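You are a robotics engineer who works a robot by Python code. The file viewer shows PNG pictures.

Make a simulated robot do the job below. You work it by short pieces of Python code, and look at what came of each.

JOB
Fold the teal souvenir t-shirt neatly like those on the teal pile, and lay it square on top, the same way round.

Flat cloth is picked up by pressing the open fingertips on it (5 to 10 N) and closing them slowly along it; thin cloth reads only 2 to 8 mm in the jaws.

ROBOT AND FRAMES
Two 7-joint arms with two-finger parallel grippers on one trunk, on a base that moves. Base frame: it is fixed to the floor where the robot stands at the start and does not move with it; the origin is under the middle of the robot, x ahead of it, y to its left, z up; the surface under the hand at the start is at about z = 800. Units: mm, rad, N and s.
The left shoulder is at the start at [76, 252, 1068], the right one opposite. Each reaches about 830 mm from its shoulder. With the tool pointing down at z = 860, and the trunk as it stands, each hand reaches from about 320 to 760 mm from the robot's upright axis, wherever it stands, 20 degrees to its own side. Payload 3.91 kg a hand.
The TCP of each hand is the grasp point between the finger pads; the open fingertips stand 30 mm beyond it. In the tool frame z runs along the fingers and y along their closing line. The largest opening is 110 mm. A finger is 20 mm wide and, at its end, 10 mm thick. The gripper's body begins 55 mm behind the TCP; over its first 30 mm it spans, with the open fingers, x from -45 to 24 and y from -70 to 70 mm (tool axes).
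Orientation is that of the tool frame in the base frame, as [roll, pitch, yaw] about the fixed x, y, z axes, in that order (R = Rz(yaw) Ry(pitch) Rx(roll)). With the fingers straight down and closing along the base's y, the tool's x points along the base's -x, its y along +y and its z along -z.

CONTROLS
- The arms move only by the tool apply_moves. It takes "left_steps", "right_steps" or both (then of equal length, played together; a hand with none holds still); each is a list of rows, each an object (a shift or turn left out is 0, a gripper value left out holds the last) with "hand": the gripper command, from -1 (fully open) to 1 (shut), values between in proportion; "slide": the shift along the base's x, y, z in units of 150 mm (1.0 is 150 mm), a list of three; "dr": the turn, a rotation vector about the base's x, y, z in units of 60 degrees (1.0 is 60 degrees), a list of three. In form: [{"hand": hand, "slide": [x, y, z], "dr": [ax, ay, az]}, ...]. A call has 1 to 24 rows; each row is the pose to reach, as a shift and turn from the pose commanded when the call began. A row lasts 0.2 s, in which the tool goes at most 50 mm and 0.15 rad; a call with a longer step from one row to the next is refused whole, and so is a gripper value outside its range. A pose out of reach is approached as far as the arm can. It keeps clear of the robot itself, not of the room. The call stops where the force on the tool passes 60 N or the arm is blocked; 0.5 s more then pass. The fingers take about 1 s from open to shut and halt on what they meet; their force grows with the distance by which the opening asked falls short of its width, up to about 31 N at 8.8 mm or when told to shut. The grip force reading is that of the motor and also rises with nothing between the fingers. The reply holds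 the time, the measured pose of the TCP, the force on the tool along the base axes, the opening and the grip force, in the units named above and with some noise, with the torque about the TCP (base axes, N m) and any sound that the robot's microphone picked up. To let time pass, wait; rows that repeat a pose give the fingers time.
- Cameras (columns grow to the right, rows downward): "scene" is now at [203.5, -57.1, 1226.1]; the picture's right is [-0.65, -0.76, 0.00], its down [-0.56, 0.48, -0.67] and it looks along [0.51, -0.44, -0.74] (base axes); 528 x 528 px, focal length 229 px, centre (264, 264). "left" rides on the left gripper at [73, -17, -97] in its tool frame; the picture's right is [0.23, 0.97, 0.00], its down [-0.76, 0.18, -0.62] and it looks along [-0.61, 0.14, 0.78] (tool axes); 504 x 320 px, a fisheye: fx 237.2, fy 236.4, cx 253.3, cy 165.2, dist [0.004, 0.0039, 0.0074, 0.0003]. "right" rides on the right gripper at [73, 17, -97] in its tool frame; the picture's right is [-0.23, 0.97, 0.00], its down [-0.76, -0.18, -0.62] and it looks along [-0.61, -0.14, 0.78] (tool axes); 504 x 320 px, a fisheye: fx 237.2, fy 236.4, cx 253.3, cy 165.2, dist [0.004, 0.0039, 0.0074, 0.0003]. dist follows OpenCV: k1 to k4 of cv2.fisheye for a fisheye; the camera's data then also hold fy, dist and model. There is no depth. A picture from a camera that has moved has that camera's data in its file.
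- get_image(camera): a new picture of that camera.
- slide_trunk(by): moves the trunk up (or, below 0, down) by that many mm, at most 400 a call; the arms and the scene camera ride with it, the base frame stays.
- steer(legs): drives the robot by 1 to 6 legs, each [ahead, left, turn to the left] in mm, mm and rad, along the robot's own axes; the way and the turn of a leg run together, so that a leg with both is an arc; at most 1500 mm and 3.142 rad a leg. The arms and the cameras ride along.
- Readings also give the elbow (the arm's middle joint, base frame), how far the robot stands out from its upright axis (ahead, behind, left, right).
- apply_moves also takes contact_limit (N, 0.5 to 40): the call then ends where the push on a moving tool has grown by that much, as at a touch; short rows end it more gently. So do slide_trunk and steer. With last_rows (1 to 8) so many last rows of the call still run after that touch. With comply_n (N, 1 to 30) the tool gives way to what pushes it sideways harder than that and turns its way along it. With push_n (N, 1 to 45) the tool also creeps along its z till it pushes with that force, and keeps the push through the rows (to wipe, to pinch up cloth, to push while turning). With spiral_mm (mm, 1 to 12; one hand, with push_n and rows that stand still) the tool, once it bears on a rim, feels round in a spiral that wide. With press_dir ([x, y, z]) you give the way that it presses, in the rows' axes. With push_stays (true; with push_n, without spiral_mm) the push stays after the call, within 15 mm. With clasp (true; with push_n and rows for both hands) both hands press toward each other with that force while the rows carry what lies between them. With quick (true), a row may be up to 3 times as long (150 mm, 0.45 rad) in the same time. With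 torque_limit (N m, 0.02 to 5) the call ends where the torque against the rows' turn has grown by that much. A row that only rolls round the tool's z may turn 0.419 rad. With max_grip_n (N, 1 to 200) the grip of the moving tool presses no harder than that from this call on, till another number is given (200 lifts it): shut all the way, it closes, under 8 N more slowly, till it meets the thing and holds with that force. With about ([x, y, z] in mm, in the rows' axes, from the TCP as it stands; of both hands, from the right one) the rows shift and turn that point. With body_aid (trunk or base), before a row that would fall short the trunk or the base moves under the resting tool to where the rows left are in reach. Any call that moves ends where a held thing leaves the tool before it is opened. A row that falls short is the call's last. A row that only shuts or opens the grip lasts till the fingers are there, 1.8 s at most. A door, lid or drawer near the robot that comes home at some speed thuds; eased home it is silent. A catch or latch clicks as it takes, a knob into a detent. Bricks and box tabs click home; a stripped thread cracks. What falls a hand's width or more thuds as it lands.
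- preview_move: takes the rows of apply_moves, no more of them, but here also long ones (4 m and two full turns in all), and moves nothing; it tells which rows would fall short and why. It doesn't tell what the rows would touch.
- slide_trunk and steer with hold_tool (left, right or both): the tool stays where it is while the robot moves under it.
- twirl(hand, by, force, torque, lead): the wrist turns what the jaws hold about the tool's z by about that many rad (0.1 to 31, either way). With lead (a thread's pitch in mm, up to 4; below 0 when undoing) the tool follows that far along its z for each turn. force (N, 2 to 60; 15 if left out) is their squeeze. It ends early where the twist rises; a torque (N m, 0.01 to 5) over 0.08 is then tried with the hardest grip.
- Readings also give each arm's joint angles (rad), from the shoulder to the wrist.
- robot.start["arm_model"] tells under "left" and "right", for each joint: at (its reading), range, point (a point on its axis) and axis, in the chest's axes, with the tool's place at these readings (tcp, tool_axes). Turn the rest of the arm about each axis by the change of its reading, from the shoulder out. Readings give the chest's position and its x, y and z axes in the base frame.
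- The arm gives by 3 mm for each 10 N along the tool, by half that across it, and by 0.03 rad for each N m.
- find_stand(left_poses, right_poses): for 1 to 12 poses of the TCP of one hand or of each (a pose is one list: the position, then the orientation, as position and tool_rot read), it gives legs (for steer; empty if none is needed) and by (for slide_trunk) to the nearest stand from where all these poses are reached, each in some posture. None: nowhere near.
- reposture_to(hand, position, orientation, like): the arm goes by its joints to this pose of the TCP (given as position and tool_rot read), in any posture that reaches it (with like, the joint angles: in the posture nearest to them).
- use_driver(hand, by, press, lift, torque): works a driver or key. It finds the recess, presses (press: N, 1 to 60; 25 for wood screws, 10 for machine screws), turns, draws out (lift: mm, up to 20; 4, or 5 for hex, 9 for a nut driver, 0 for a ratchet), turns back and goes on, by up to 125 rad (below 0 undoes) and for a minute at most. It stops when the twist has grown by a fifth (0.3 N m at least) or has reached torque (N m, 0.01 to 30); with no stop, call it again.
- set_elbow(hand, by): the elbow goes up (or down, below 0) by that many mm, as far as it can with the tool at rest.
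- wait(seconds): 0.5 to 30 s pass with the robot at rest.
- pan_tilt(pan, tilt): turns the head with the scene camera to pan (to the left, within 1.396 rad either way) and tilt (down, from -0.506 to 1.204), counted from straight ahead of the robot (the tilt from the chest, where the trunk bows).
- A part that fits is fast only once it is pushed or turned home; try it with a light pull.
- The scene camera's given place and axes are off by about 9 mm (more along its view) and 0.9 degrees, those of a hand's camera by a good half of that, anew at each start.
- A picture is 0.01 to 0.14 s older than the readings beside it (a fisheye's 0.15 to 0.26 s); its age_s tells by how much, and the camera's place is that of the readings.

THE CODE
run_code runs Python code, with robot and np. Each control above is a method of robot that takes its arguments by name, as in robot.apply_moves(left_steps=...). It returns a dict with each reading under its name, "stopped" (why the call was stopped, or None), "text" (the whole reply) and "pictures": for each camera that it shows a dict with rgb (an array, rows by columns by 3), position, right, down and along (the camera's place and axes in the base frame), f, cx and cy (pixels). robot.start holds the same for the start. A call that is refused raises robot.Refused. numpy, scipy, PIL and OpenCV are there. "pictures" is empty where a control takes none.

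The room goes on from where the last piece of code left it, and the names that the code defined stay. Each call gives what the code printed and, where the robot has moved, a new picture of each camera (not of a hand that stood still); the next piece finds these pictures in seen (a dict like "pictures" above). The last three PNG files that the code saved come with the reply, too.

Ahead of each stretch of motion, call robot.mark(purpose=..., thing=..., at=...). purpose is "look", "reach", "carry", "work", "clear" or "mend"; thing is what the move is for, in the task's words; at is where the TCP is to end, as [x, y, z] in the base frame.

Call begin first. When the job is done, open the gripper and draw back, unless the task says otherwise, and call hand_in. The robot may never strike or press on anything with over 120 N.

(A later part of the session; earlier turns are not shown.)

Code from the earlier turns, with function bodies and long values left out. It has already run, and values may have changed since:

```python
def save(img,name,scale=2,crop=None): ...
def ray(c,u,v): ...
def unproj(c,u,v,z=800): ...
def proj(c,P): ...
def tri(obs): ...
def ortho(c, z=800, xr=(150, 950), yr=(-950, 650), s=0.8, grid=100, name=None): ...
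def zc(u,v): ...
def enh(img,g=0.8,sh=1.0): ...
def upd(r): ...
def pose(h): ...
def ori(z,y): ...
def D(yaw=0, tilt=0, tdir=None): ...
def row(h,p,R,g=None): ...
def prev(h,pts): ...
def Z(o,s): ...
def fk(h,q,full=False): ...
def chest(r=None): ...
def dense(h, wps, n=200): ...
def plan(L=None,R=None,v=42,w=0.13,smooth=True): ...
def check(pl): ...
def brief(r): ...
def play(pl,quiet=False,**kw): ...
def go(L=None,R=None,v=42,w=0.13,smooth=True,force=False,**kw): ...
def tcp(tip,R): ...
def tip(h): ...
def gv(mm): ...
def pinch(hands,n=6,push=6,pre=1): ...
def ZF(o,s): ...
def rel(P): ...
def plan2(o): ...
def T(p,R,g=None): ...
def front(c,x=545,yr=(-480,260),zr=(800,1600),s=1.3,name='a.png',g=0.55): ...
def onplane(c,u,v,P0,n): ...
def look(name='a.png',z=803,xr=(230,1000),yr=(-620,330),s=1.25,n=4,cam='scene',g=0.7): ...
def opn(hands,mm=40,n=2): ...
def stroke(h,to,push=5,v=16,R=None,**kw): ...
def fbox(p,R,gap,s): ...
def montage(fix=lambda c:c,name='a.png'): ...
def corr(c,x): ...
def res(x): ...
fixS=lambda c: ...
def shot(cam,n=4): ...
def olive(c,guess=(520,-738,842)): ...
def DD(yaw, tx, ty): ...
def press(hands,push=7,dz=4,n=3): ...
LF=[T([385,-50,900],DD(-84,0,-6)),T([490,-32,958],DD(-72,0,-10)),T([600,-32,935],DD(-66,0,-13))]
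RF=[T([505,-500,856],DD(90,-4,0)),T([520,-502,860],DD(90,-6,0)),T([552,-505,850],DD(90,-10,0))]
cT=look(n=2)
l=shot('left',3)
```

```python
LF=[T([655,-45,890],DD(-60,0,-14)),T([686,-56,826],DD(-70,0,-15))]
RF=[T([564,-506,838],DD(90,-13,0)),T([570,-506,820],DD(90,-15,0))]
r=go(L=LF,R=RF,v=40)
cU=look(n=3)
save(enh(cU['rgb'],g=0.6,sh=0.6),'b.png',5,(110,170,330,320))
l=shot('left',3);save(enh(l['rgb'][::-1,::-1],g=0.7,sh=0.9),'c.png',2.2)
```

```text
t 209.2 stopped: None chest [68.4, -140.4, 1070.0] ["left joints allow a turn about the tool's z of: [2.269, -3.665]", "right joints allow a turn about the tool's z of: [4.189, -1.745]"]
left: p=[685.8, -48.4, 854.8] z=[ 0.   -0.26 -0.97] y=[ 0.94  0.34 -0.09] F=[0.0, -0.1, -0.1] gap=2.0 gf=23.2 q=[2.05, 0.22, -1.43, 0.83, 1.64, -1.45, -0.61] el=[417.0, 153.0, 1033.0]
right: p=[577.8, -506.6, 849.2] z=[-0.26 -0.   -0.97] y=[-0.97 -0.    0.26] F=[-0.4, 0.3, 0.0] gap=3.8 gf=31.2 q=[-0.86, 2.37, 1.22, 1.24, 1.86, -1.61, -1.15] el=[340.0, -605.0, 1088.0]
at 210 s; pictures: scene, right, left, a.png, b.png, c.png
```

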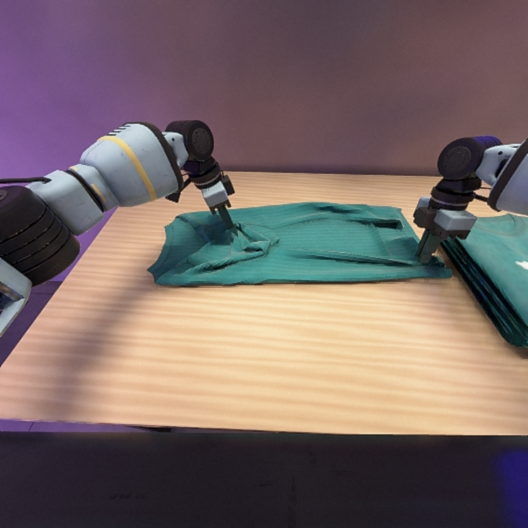

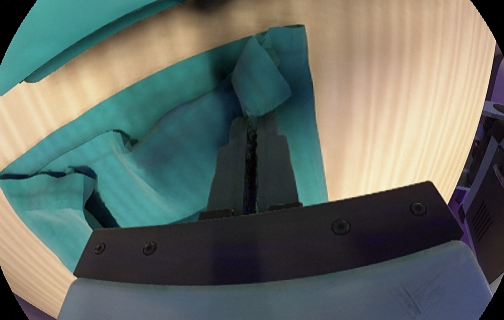

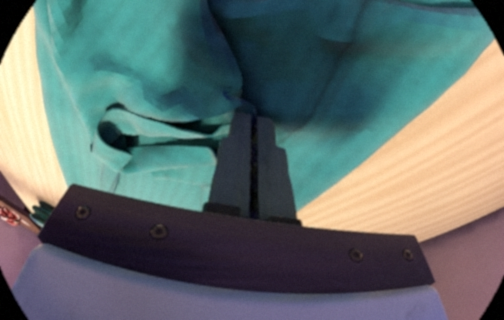

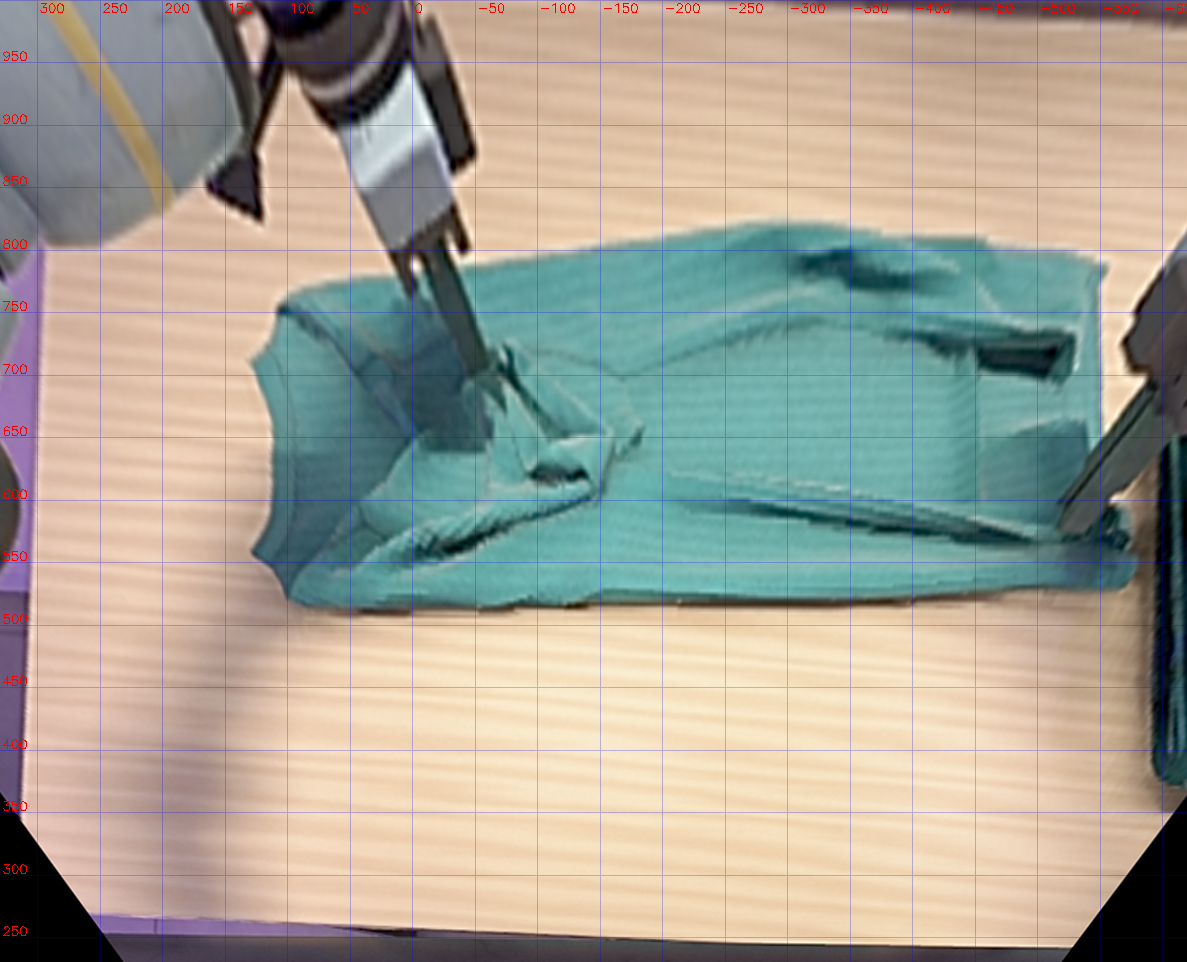

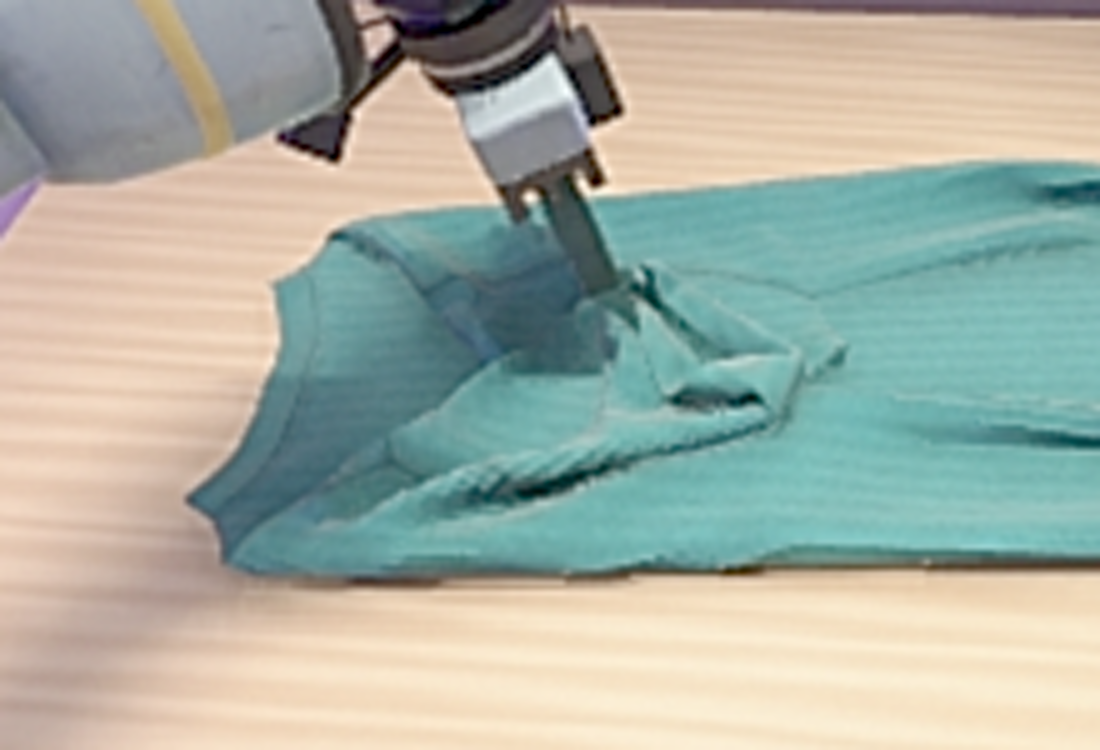

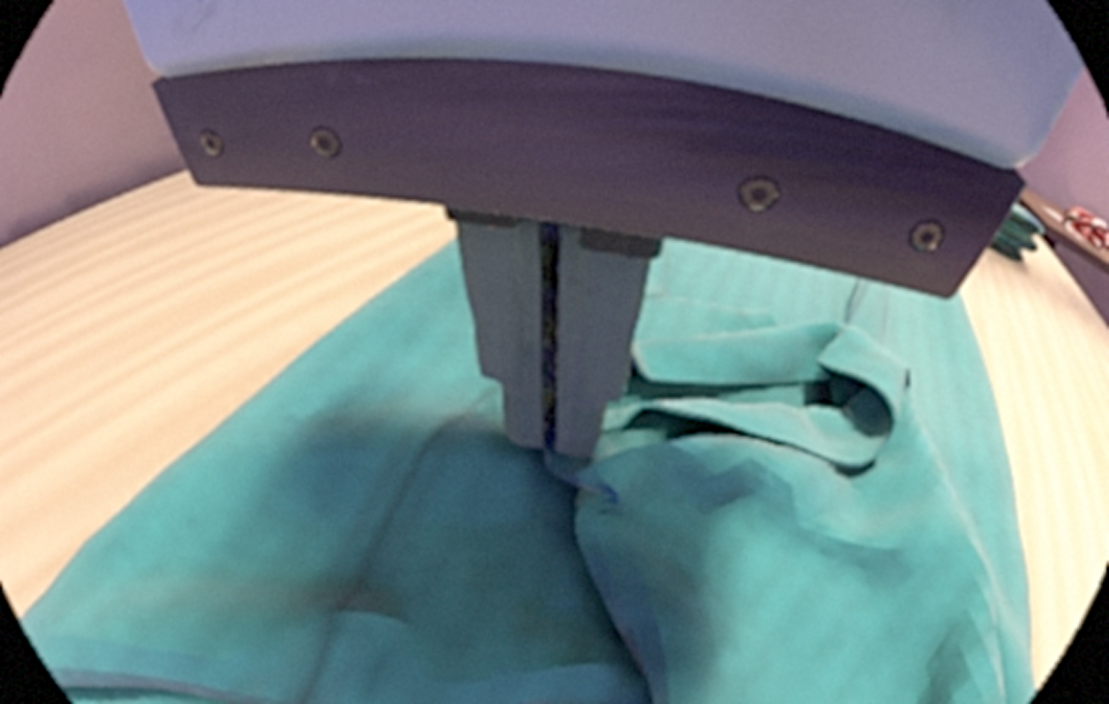

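```python
robot.mark(purpose='clear',thing='near side of the teal t-shirt',at=[640,-40,905])
r=opn(['left','right'],24,1)
LF=[T([712,-62,823],DD(-70,6,-12)),T([718,-62,850],DD(-70,8,-10)),T([640,-45,880],DD(-60,4,-10))]
RF=[T([615,-506,814],DD(90,-4,0)),T([632,-504,835],DD(90,0,0)),T([590,-450,880],DD(80,0,0))]
r=go(L=LF,R=RF,v=24)
cV=look(n=3)
rr=shot('right',3);save(enh(rr['rgb'][::-1,::-1],g=0.7,sh=0.7),'b.png',2.2)
l=shot('left',3);save(enh(l['rgb'][::-1,::-1],g=0.7,sh=0.9),'c.png',2.2)
```

```text
t 212.5 stopped: None chest [68.4, -140.7, 1071.1] ["left joints allow a turn about the tool's z of: [2.793, -3.142]", "right joints allow a turn about the tool's z of: [3.84, -2.269]"]
left: p=[637.8, -39.9, 909.8] z=[ 0.07 -0.17 -0.98] y=[ 0.87  0.49 -0.02] F=[0.0, -0.1, 0.2] gap=23.9 gf=0.0 q=[2.13, 0.39, -1.44, 1.27, 1.58, -1.51, -0.17] el=[406.0, 209.0, 1062.0]
right: p=[589.8, -450.1, 909.5] z=[-0.01  0.   -1.  ] y=[-0.99  0.17  0.01] F=[0.4, -0.3, 0.1] gap=23.8 gf=0.1 q=[-0.73, 2.35, 1.26, 1.49, 1.78, -1.48, -0.75] el=[328.0, -611.0, 1122.0]
at 213 s; pictures: scene, right, left, a.png, b.png, c.png
```

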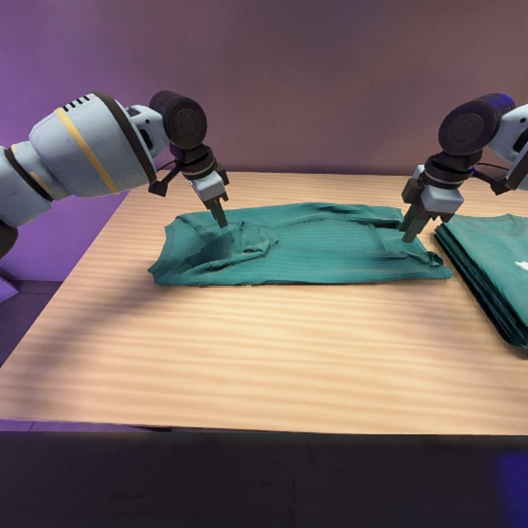

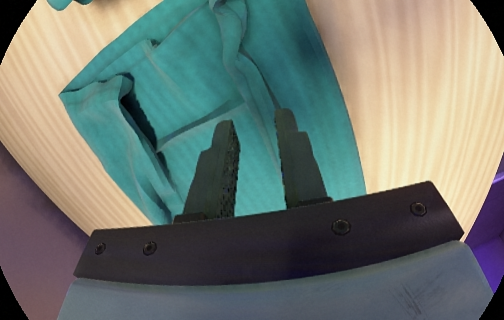

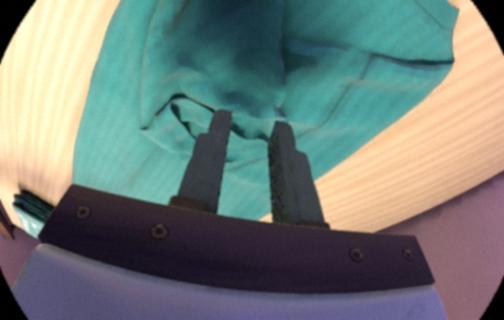

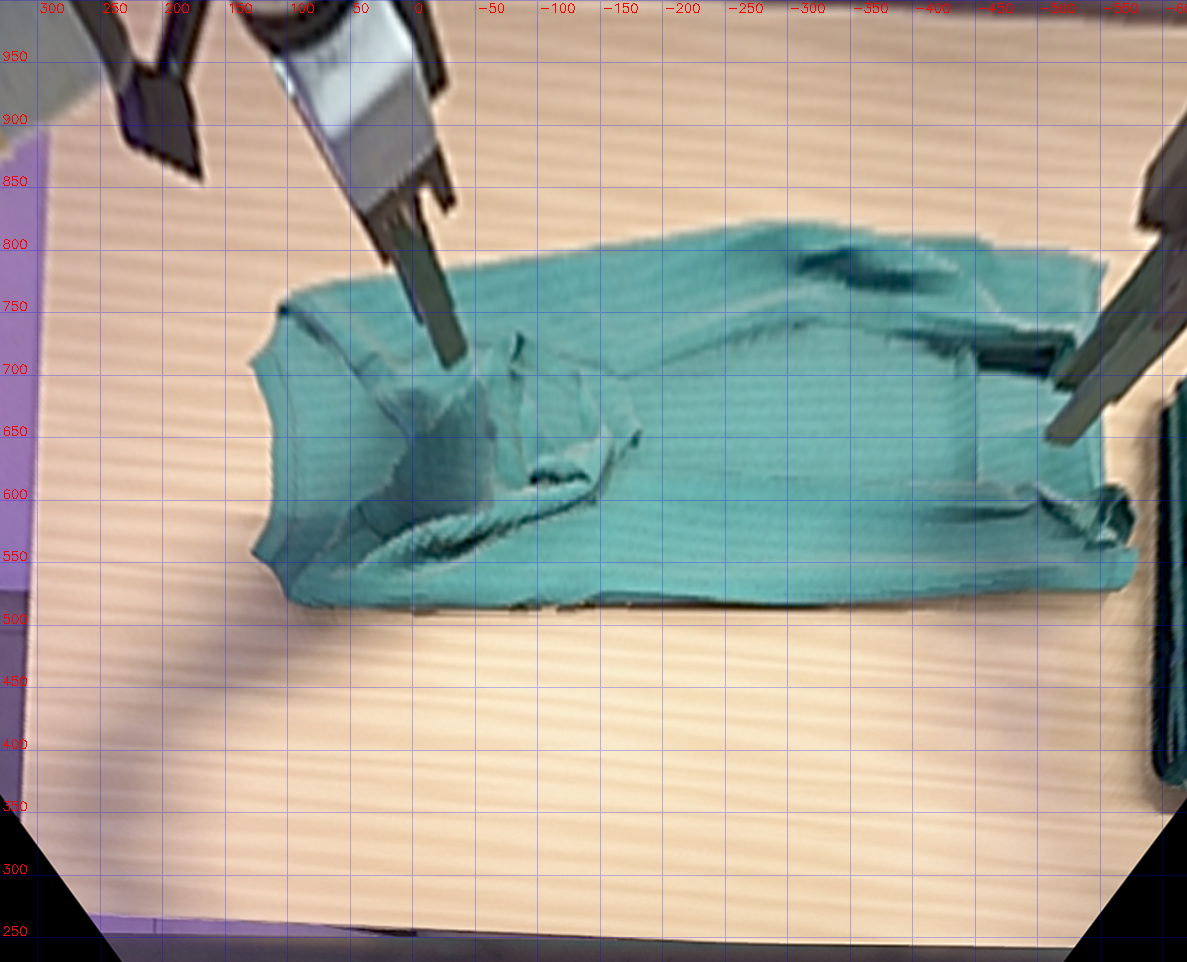

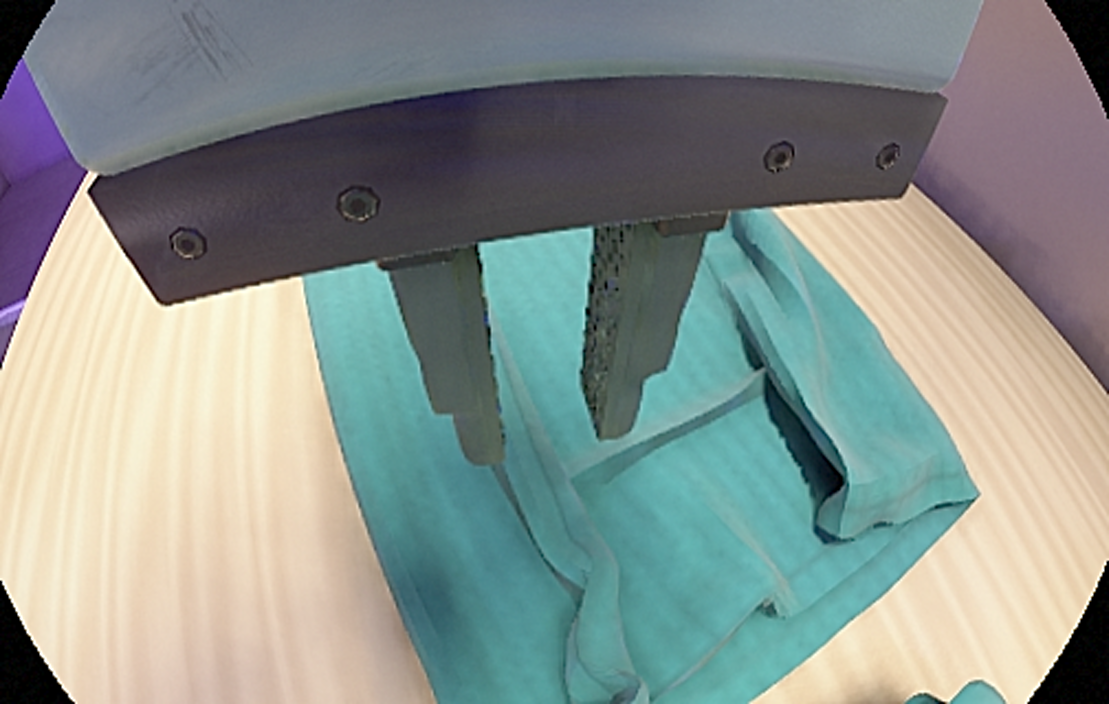

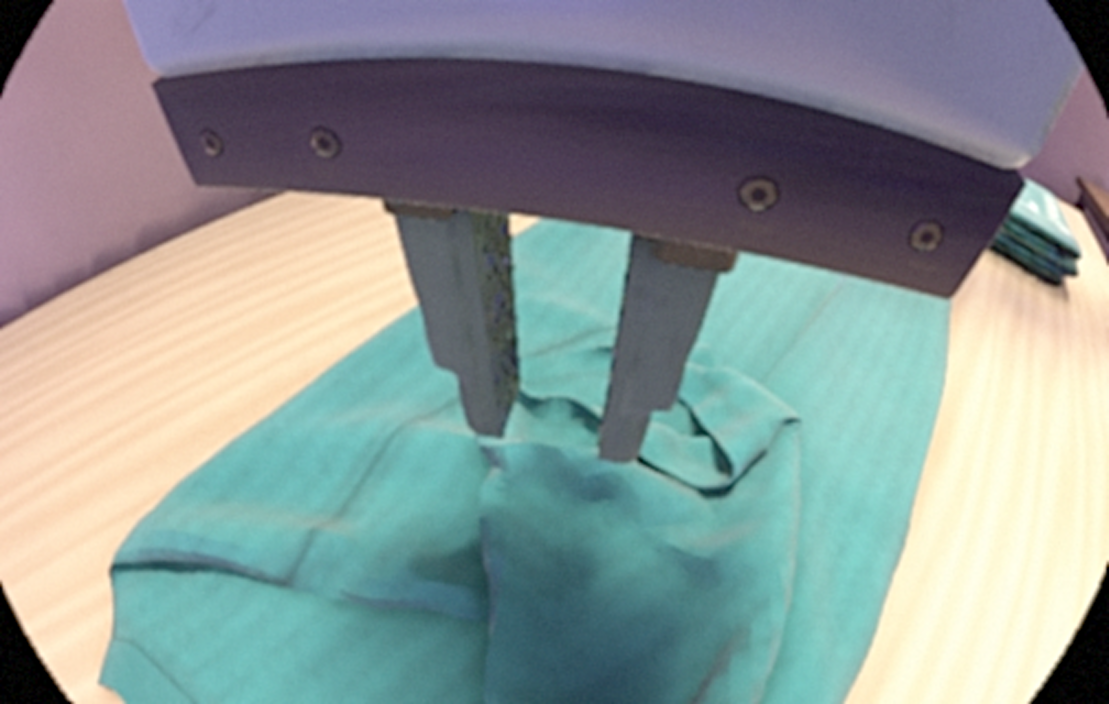

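```python
robot.mark(purpose='work',thing='near cuff and hem corner: brush them flat',at=[672,-200,849])
RLb=DD(-60,0,-5);RRb=DD(90,0,0)
r=go(L=[T([608,-32,850],RLb,gv(40)),T([606,-45,822],RLb),T([640,-120,820],RLb),T([672,-200,819],RLb),T([672,-205,850],RLb)],
     R=[T([552,-528,850],RRb,gv(14)),T([548,-538,814],RRb),T([595,-538,813],RRb),T([640,-538,812],RRb),T([640,-530,850],RRb)],v=22)
cV=look(n=3)
rr=shot('right',3);save(enh(rr['rgb'][::-1,::-1],g=0.7,sh=0.7),'b.png',2.2)
l=shot('left',3);save(enh(l['rgb'][::-1,::-1],g=0.7,sh=0.9),'c.png',2.2)
```

```text
PREVIEW 16 rows: left hand would fall short: row 14, 15, 16 (row 14: the arm is stretched; short by 19.0 mm and 0.0 rad; no clear posture reaches the last pose from here; it does with the base 100.0 mm ahead and 0.0 to the left; it does with the tool turned by [-0.14, -0.506, 0.052] rad about the base axes; with body_aid the robot looks for a place from which the rows are in reach)
Traceback (most recent call last):
  File "code77", line 4, in <module>
    r=go(L=[T([608,-32,850],RLb,gv(40)),T([606,-45,822],RLb),T([640,-120,820],RLb),T([672,-200,819],RLb),T([672,-205,850],RLb)],
  File "code7", line 52, in go
    if not force: raise RuntimeError('not in reach')
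                  ^^^^^^^^^^^^^^^^^^^^^^^^^^^^^^^^^^
RuntimeError: not in reach
at 213 s; pictures: scene
```

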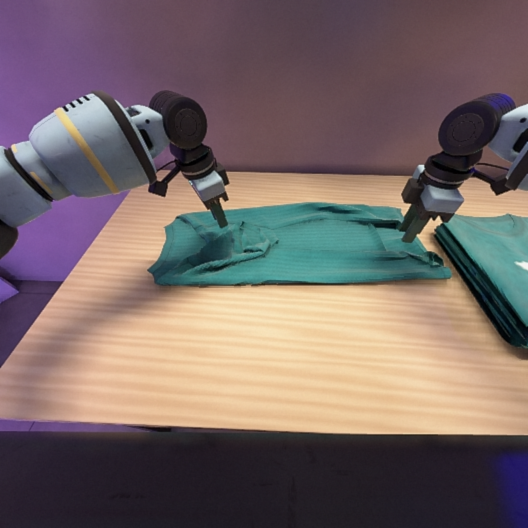

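```python
r=go(L=[T([606,-32,850],D(-60,8),gv(40)),T([604,-45,823],D(-60,10)),T([638,-120,822],D(-60,14)),T([668,-196,821],D(-60,18)),T([664,-198,852],D(-60,20))],
     R=[T([552,-528,850],RRb,gv(14)),T([548,-538,814],RRb),T([595,-538,813],RRb),T([640,-538,812],RRb),T([640,-530,850],RRb)],v=22)
cV=look(n=3)
rr=shot('right',3);save(enh(rr['rgb'][::-1,::-1],g=0.7,sh=0.7),'b.png',2.2)
l=shot('left',3);save(enh(l['rgb'][::-1,::-1],g=0.7,sh=0.9),'c.png',2.2)
```

```text
t 216.2 stopped: None chest [68.3, -140.6, 1069.9] ["left joints allow a turn about the tool's z of: [2.793, -3.142]", "right joints allow a turn about the tool's z of: [4.189, -1.745]"]
left: p=[658.8, -189.3, 880.6] z=[ 0.17 -0.29 -0.94] y=[ 0.87  0.5  -0.  ] F=[-0.1, -0.1, 0.0] gap=39.9 gf=0.1 q=[2.08, 0.05, -1.45, 0.98, 1.5, -1.29, -0.12] el=[420.0, 95.0, 1043.0]
right: p=[640.6, -529.4, 880.7] z=[ 0.  0. -1.] y=[-1.  0. -0.] F=[-0.1, -0.2, 0.3] gap=13.2 gf=0.0 q=[-0.82, 2.38, 1.25, 1.13, 1.78, -1.46, -1.24] el=[341.0, -602.0, 1098.0]
at 217 s; pictures: scene, right, left, a.png, b.png, c.png
```

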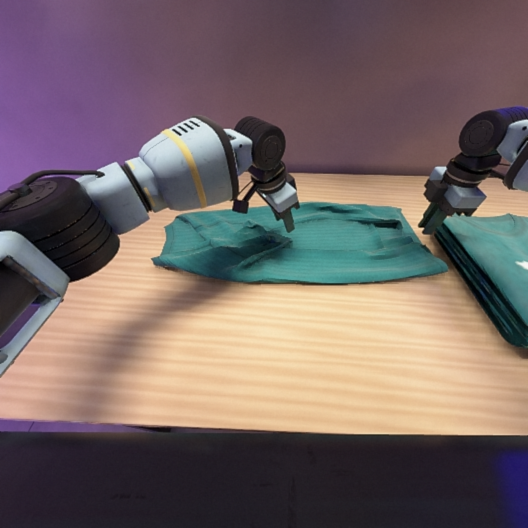

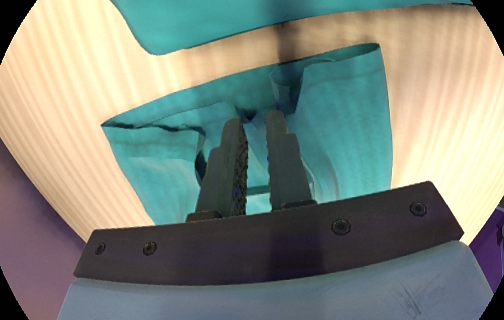

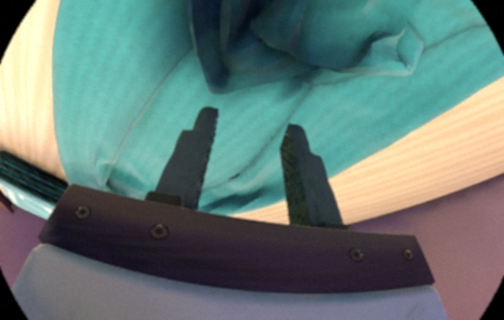

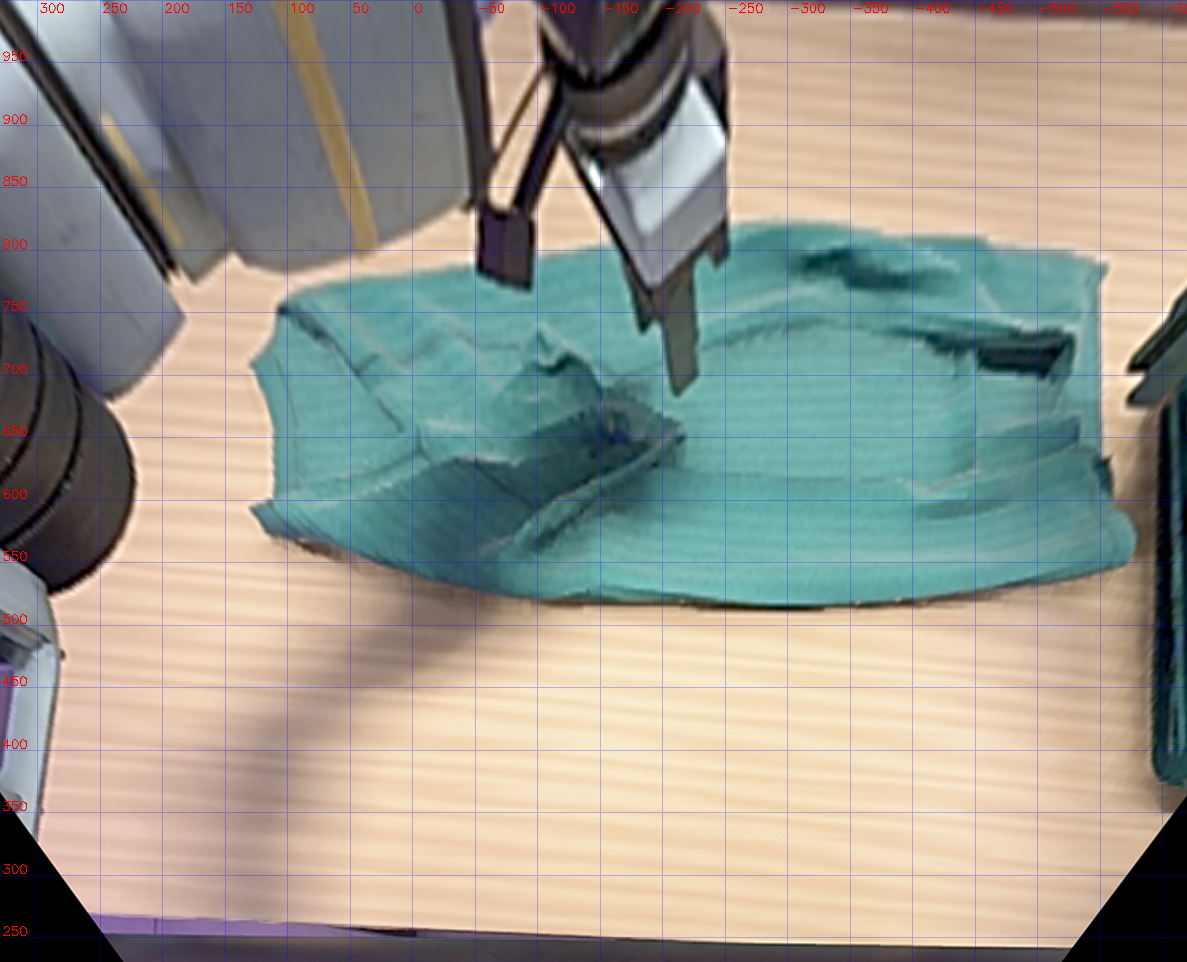

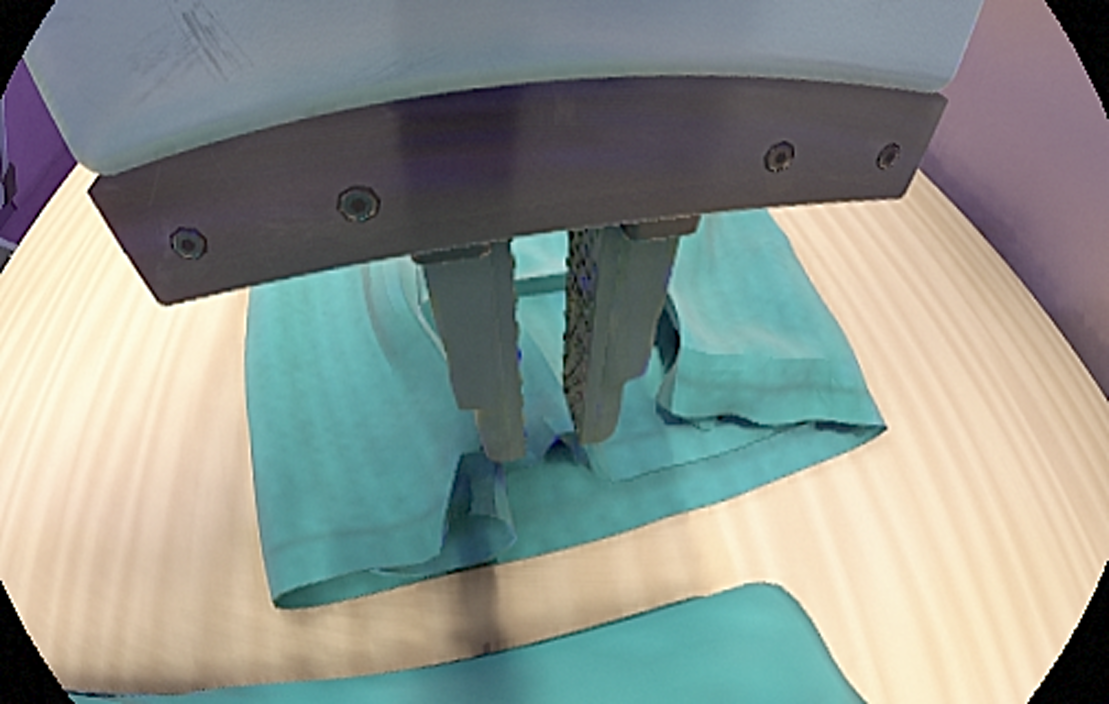

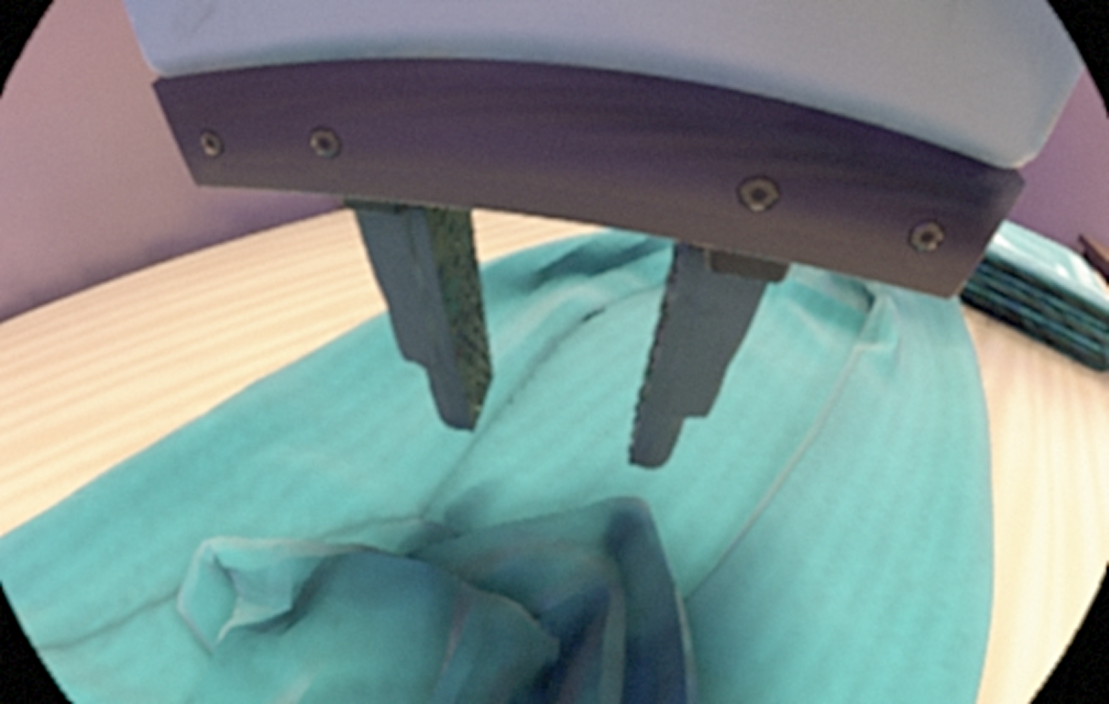

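```python
robot.mark(purpose='mend',thing='near sleeve of the teal t-shirt',at=[672,-75,915])
r=go(L=[T([665,-140,880],D(-70,14)),T([668,-70,888],D(-80,10),gv(50))],v=36)
cW=look(n=4)
l=shot('left',5);lW=l;save(enh(l['rgb'][::-1,::-1],g=0.7,sh=0.9),'c.png',2.6)
save(enh(cW['rgb'],g=0.6,sh=0.8),'b.png',8,(140,195,305,295))
```

```text
t 217.8 stopped: None chest [68.3, -140.6, 1069.9] ["left joints allow a turn about the tool's z of: [2.269, -3.665]"]
left: p=[667.4, -64.7, 918.3] z=[ 0.03 -0.17 -0.98] y=[0.98 0.18 0.  ] F=[0.0, -0.4, 0.0] gap=50.0 gf=0.0 q=[2.15, 0.22, -1.43, 0.97, 1.61, -1.56, -0.64] el=[418.0, 154.0, 1069.0]
right: p=[640.4, -529.6, 880.5] z=[ 0.  0. -1.] y=[-1.  0. -0.] F=[0.2, -0.1, 0.3] gap=13.2 gf=0.1 q=[-0.82, 2.38, 1.25, 1.13, 1.78, -1.46, -1.24] el=[341.0, -602.0, 1098.0]
at 218 s; pictures: scene, left, a.png, c.png, b.png
```

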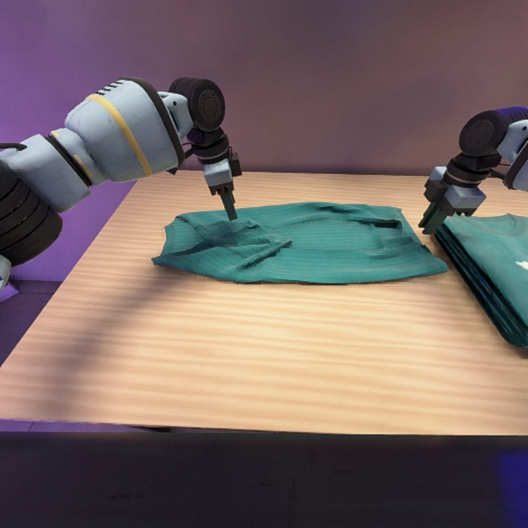

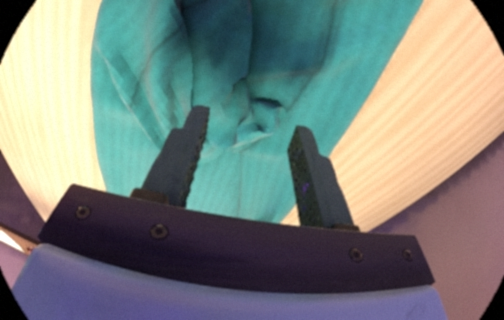

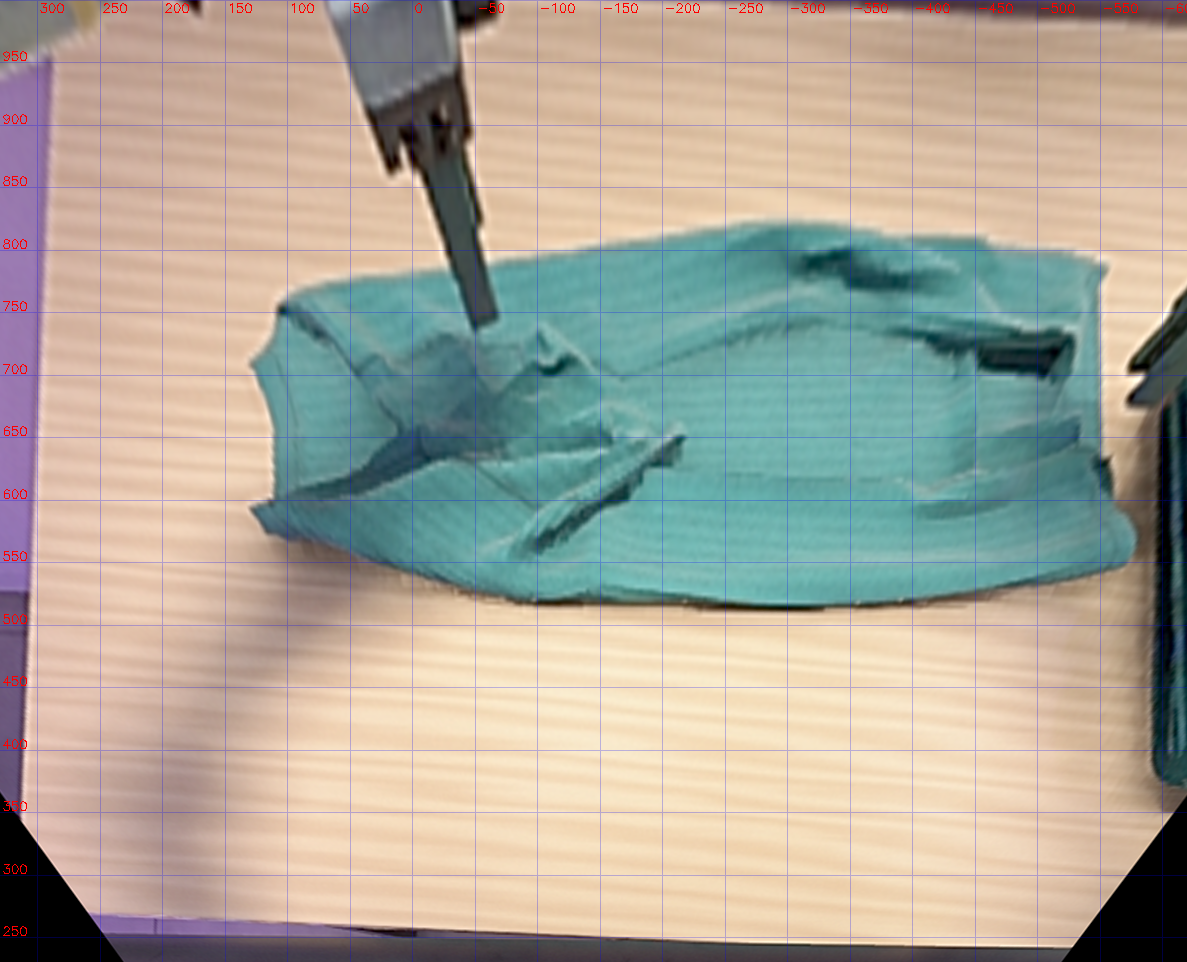

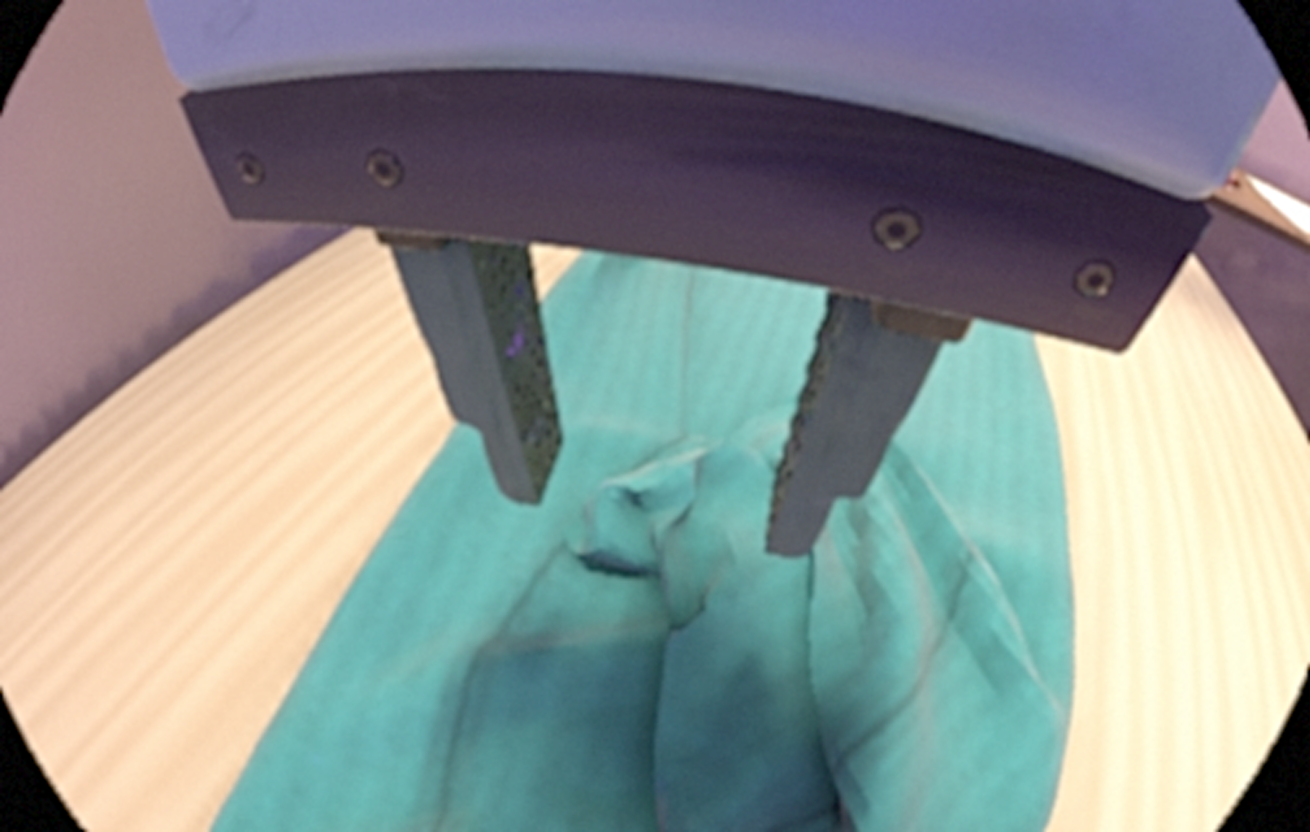

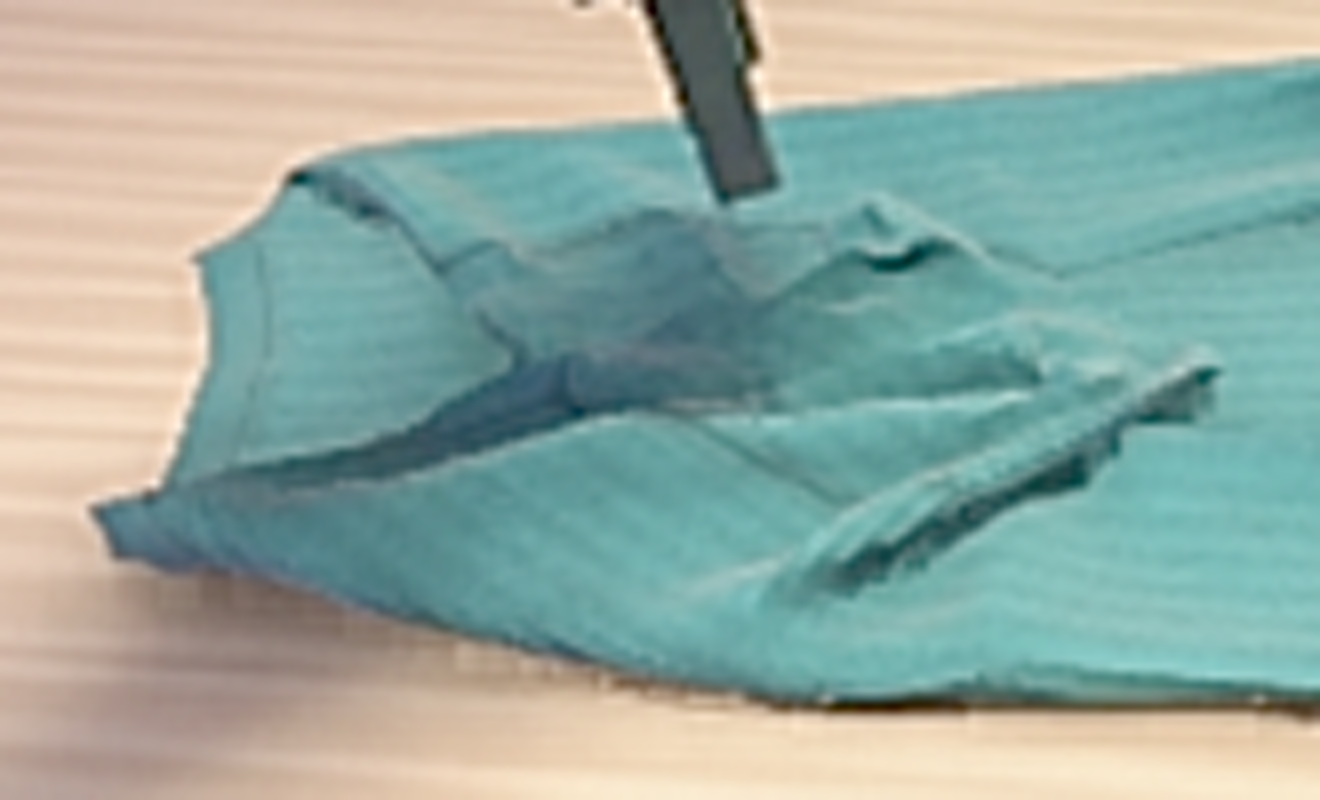

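```python
zs=Z((140,195),8);zl2=ZF((0,0),2.6)
for nm,a,b in (('bunch top',(868,203),(600,487)),('bunch left',(830,232),(572,545)),('dark',(900,262),(655,520)),('bump',(1010,322),(720,450))):
    print(nm,tri([(cW,*zs(*a)),(lW,*zl2(*b))]))
rr=shot('right',4);rW=rr
ortho(dict(rr,rgb=enh(rr['rgb'],g=0.7,sh=0.6)),z=810,xr=(520,800),yr=(-600,-380),s=3.6,grid=20,name='a.png')
ortho(dict(lW,rgb=enh(lW['rgb'],g=0.7,sh=0.9)),z=818,xr=(560,780),yr=(-240,-20),s=4,grid=20,name='b.png')
save(enh(cW['rgb'],g=0.6,sh=0.8),'c.png',12,(365,215,460,290))
```

```text
bunch top (array([ 699.3, -104.4,  834. ]), array([1.1, 1.1]))
bunch left (array([704.3, -89.7, 816.2]), array([0.2, 0.2]))
dark (array([ 682.1, -112.7,  819.8]), array([2.3, 2.3]))
bump (array([ 667.3, -153. ,  815.2]), array([5.3, 5.3]))
at 218 s; pictures: a.png, b.png, c.png
```

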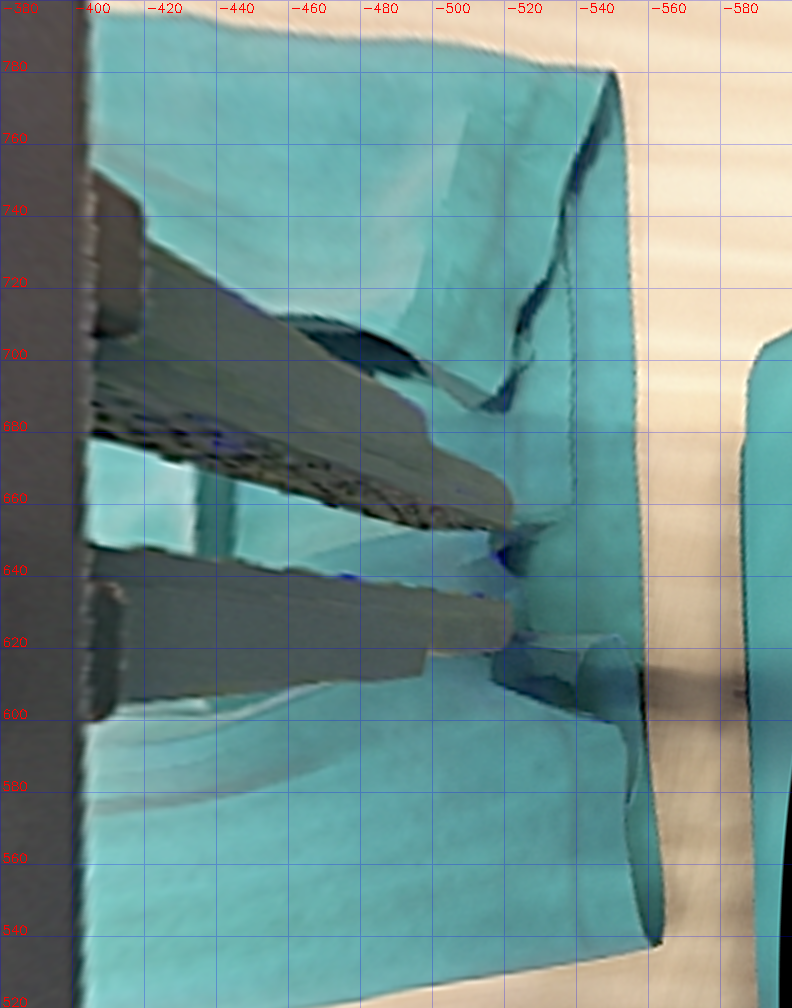

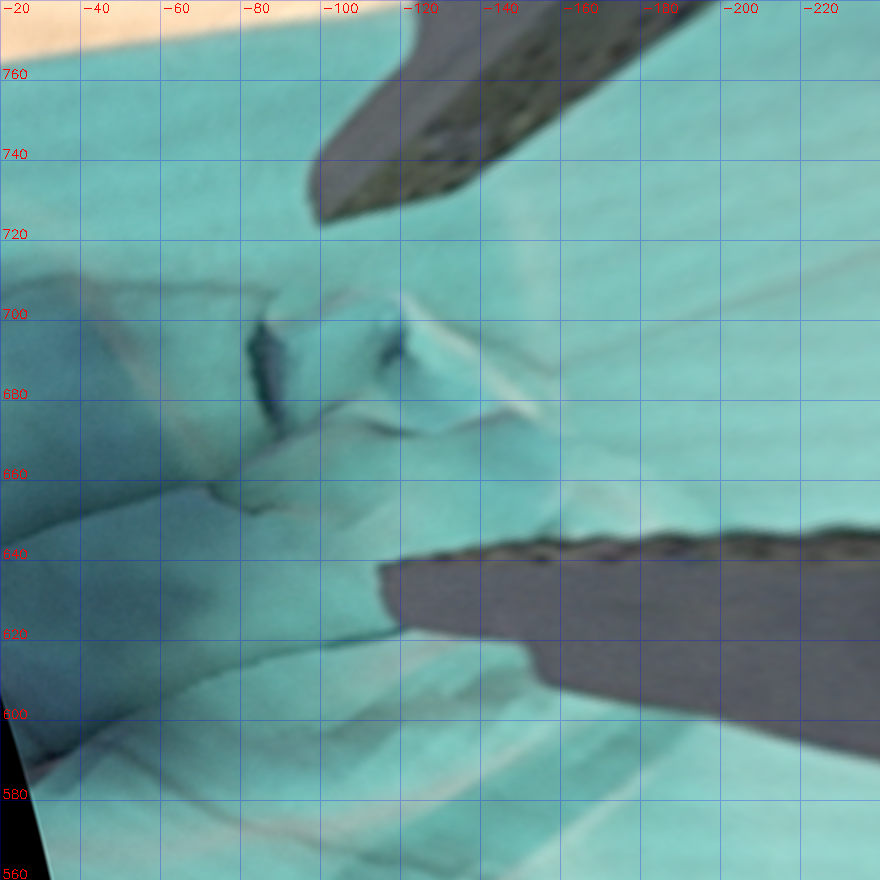

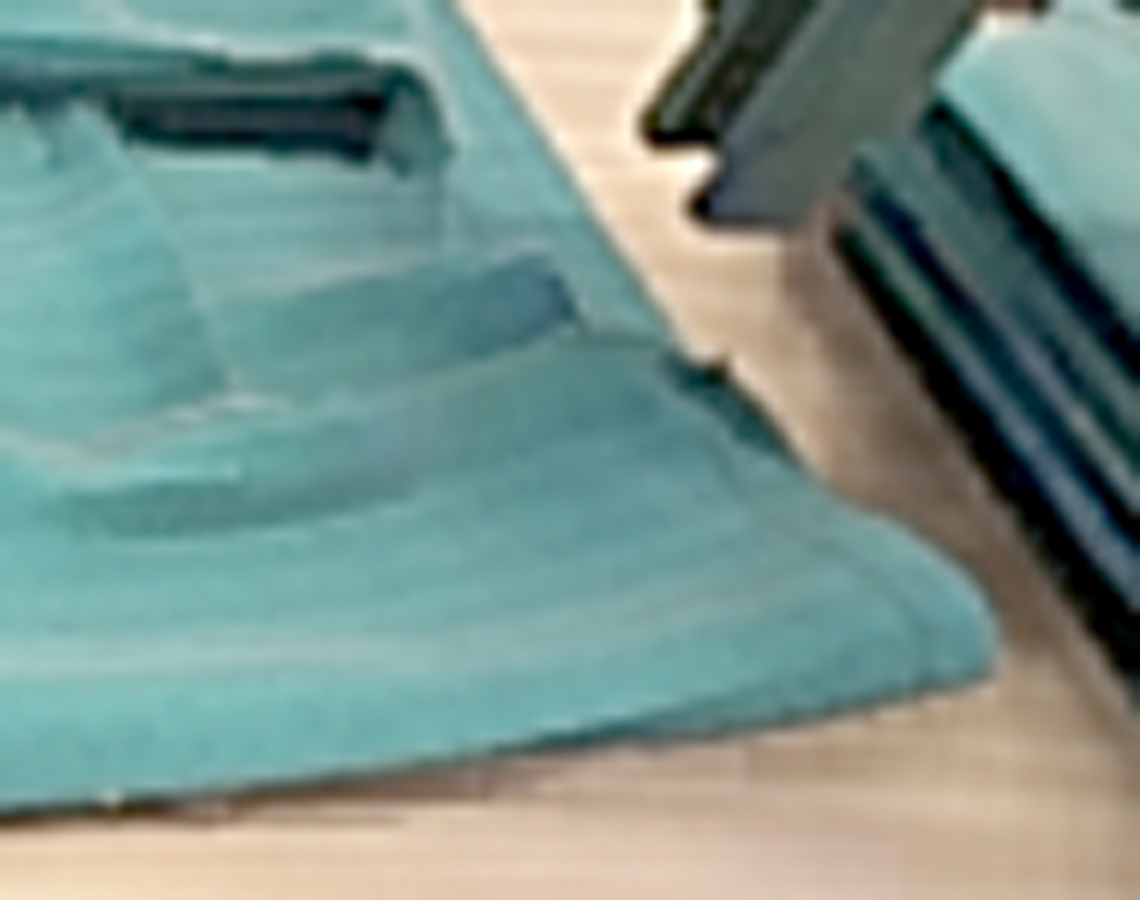

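```python
c=look('a.png',z=808,xr=(250,900),yr=(-650,250),s=1.2,n=6)
save(c['rgb'],'b.png',2)
print(pose('left'),pose('right'))
import inspect
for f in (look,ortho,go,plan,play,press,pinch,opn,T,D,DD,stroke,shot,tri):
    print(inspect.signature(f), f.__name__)
```

```text
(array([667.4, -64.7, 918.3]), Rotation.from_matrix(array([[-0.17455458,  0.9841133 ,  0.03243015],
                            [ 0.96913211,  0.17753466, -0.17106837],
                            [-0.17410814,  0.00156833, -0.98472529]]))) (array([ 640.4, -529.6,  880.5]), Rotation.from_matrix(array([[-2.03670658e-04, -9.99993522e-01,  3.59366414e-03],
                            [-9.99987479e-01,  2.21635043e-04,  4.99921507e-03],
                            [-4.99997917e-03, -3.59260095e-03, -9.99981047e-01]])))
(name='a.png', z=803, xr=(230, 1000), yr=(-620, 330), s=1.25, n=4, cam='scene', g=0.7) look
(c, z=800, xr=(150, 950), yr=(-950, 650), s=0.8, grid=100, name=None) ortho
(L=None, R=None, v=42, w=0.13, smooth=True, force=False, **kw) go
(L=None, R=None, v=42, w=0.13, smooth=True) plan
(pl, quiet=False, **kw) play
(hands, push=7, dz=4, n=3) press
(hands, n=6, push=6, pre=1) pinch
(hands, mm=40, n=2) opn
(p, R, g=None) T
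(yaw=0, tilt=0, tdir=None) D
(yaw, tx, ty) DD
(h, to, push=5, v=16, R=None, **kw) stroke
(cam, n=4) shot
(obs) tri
at 218 s; pictures: a.png, b.png
```

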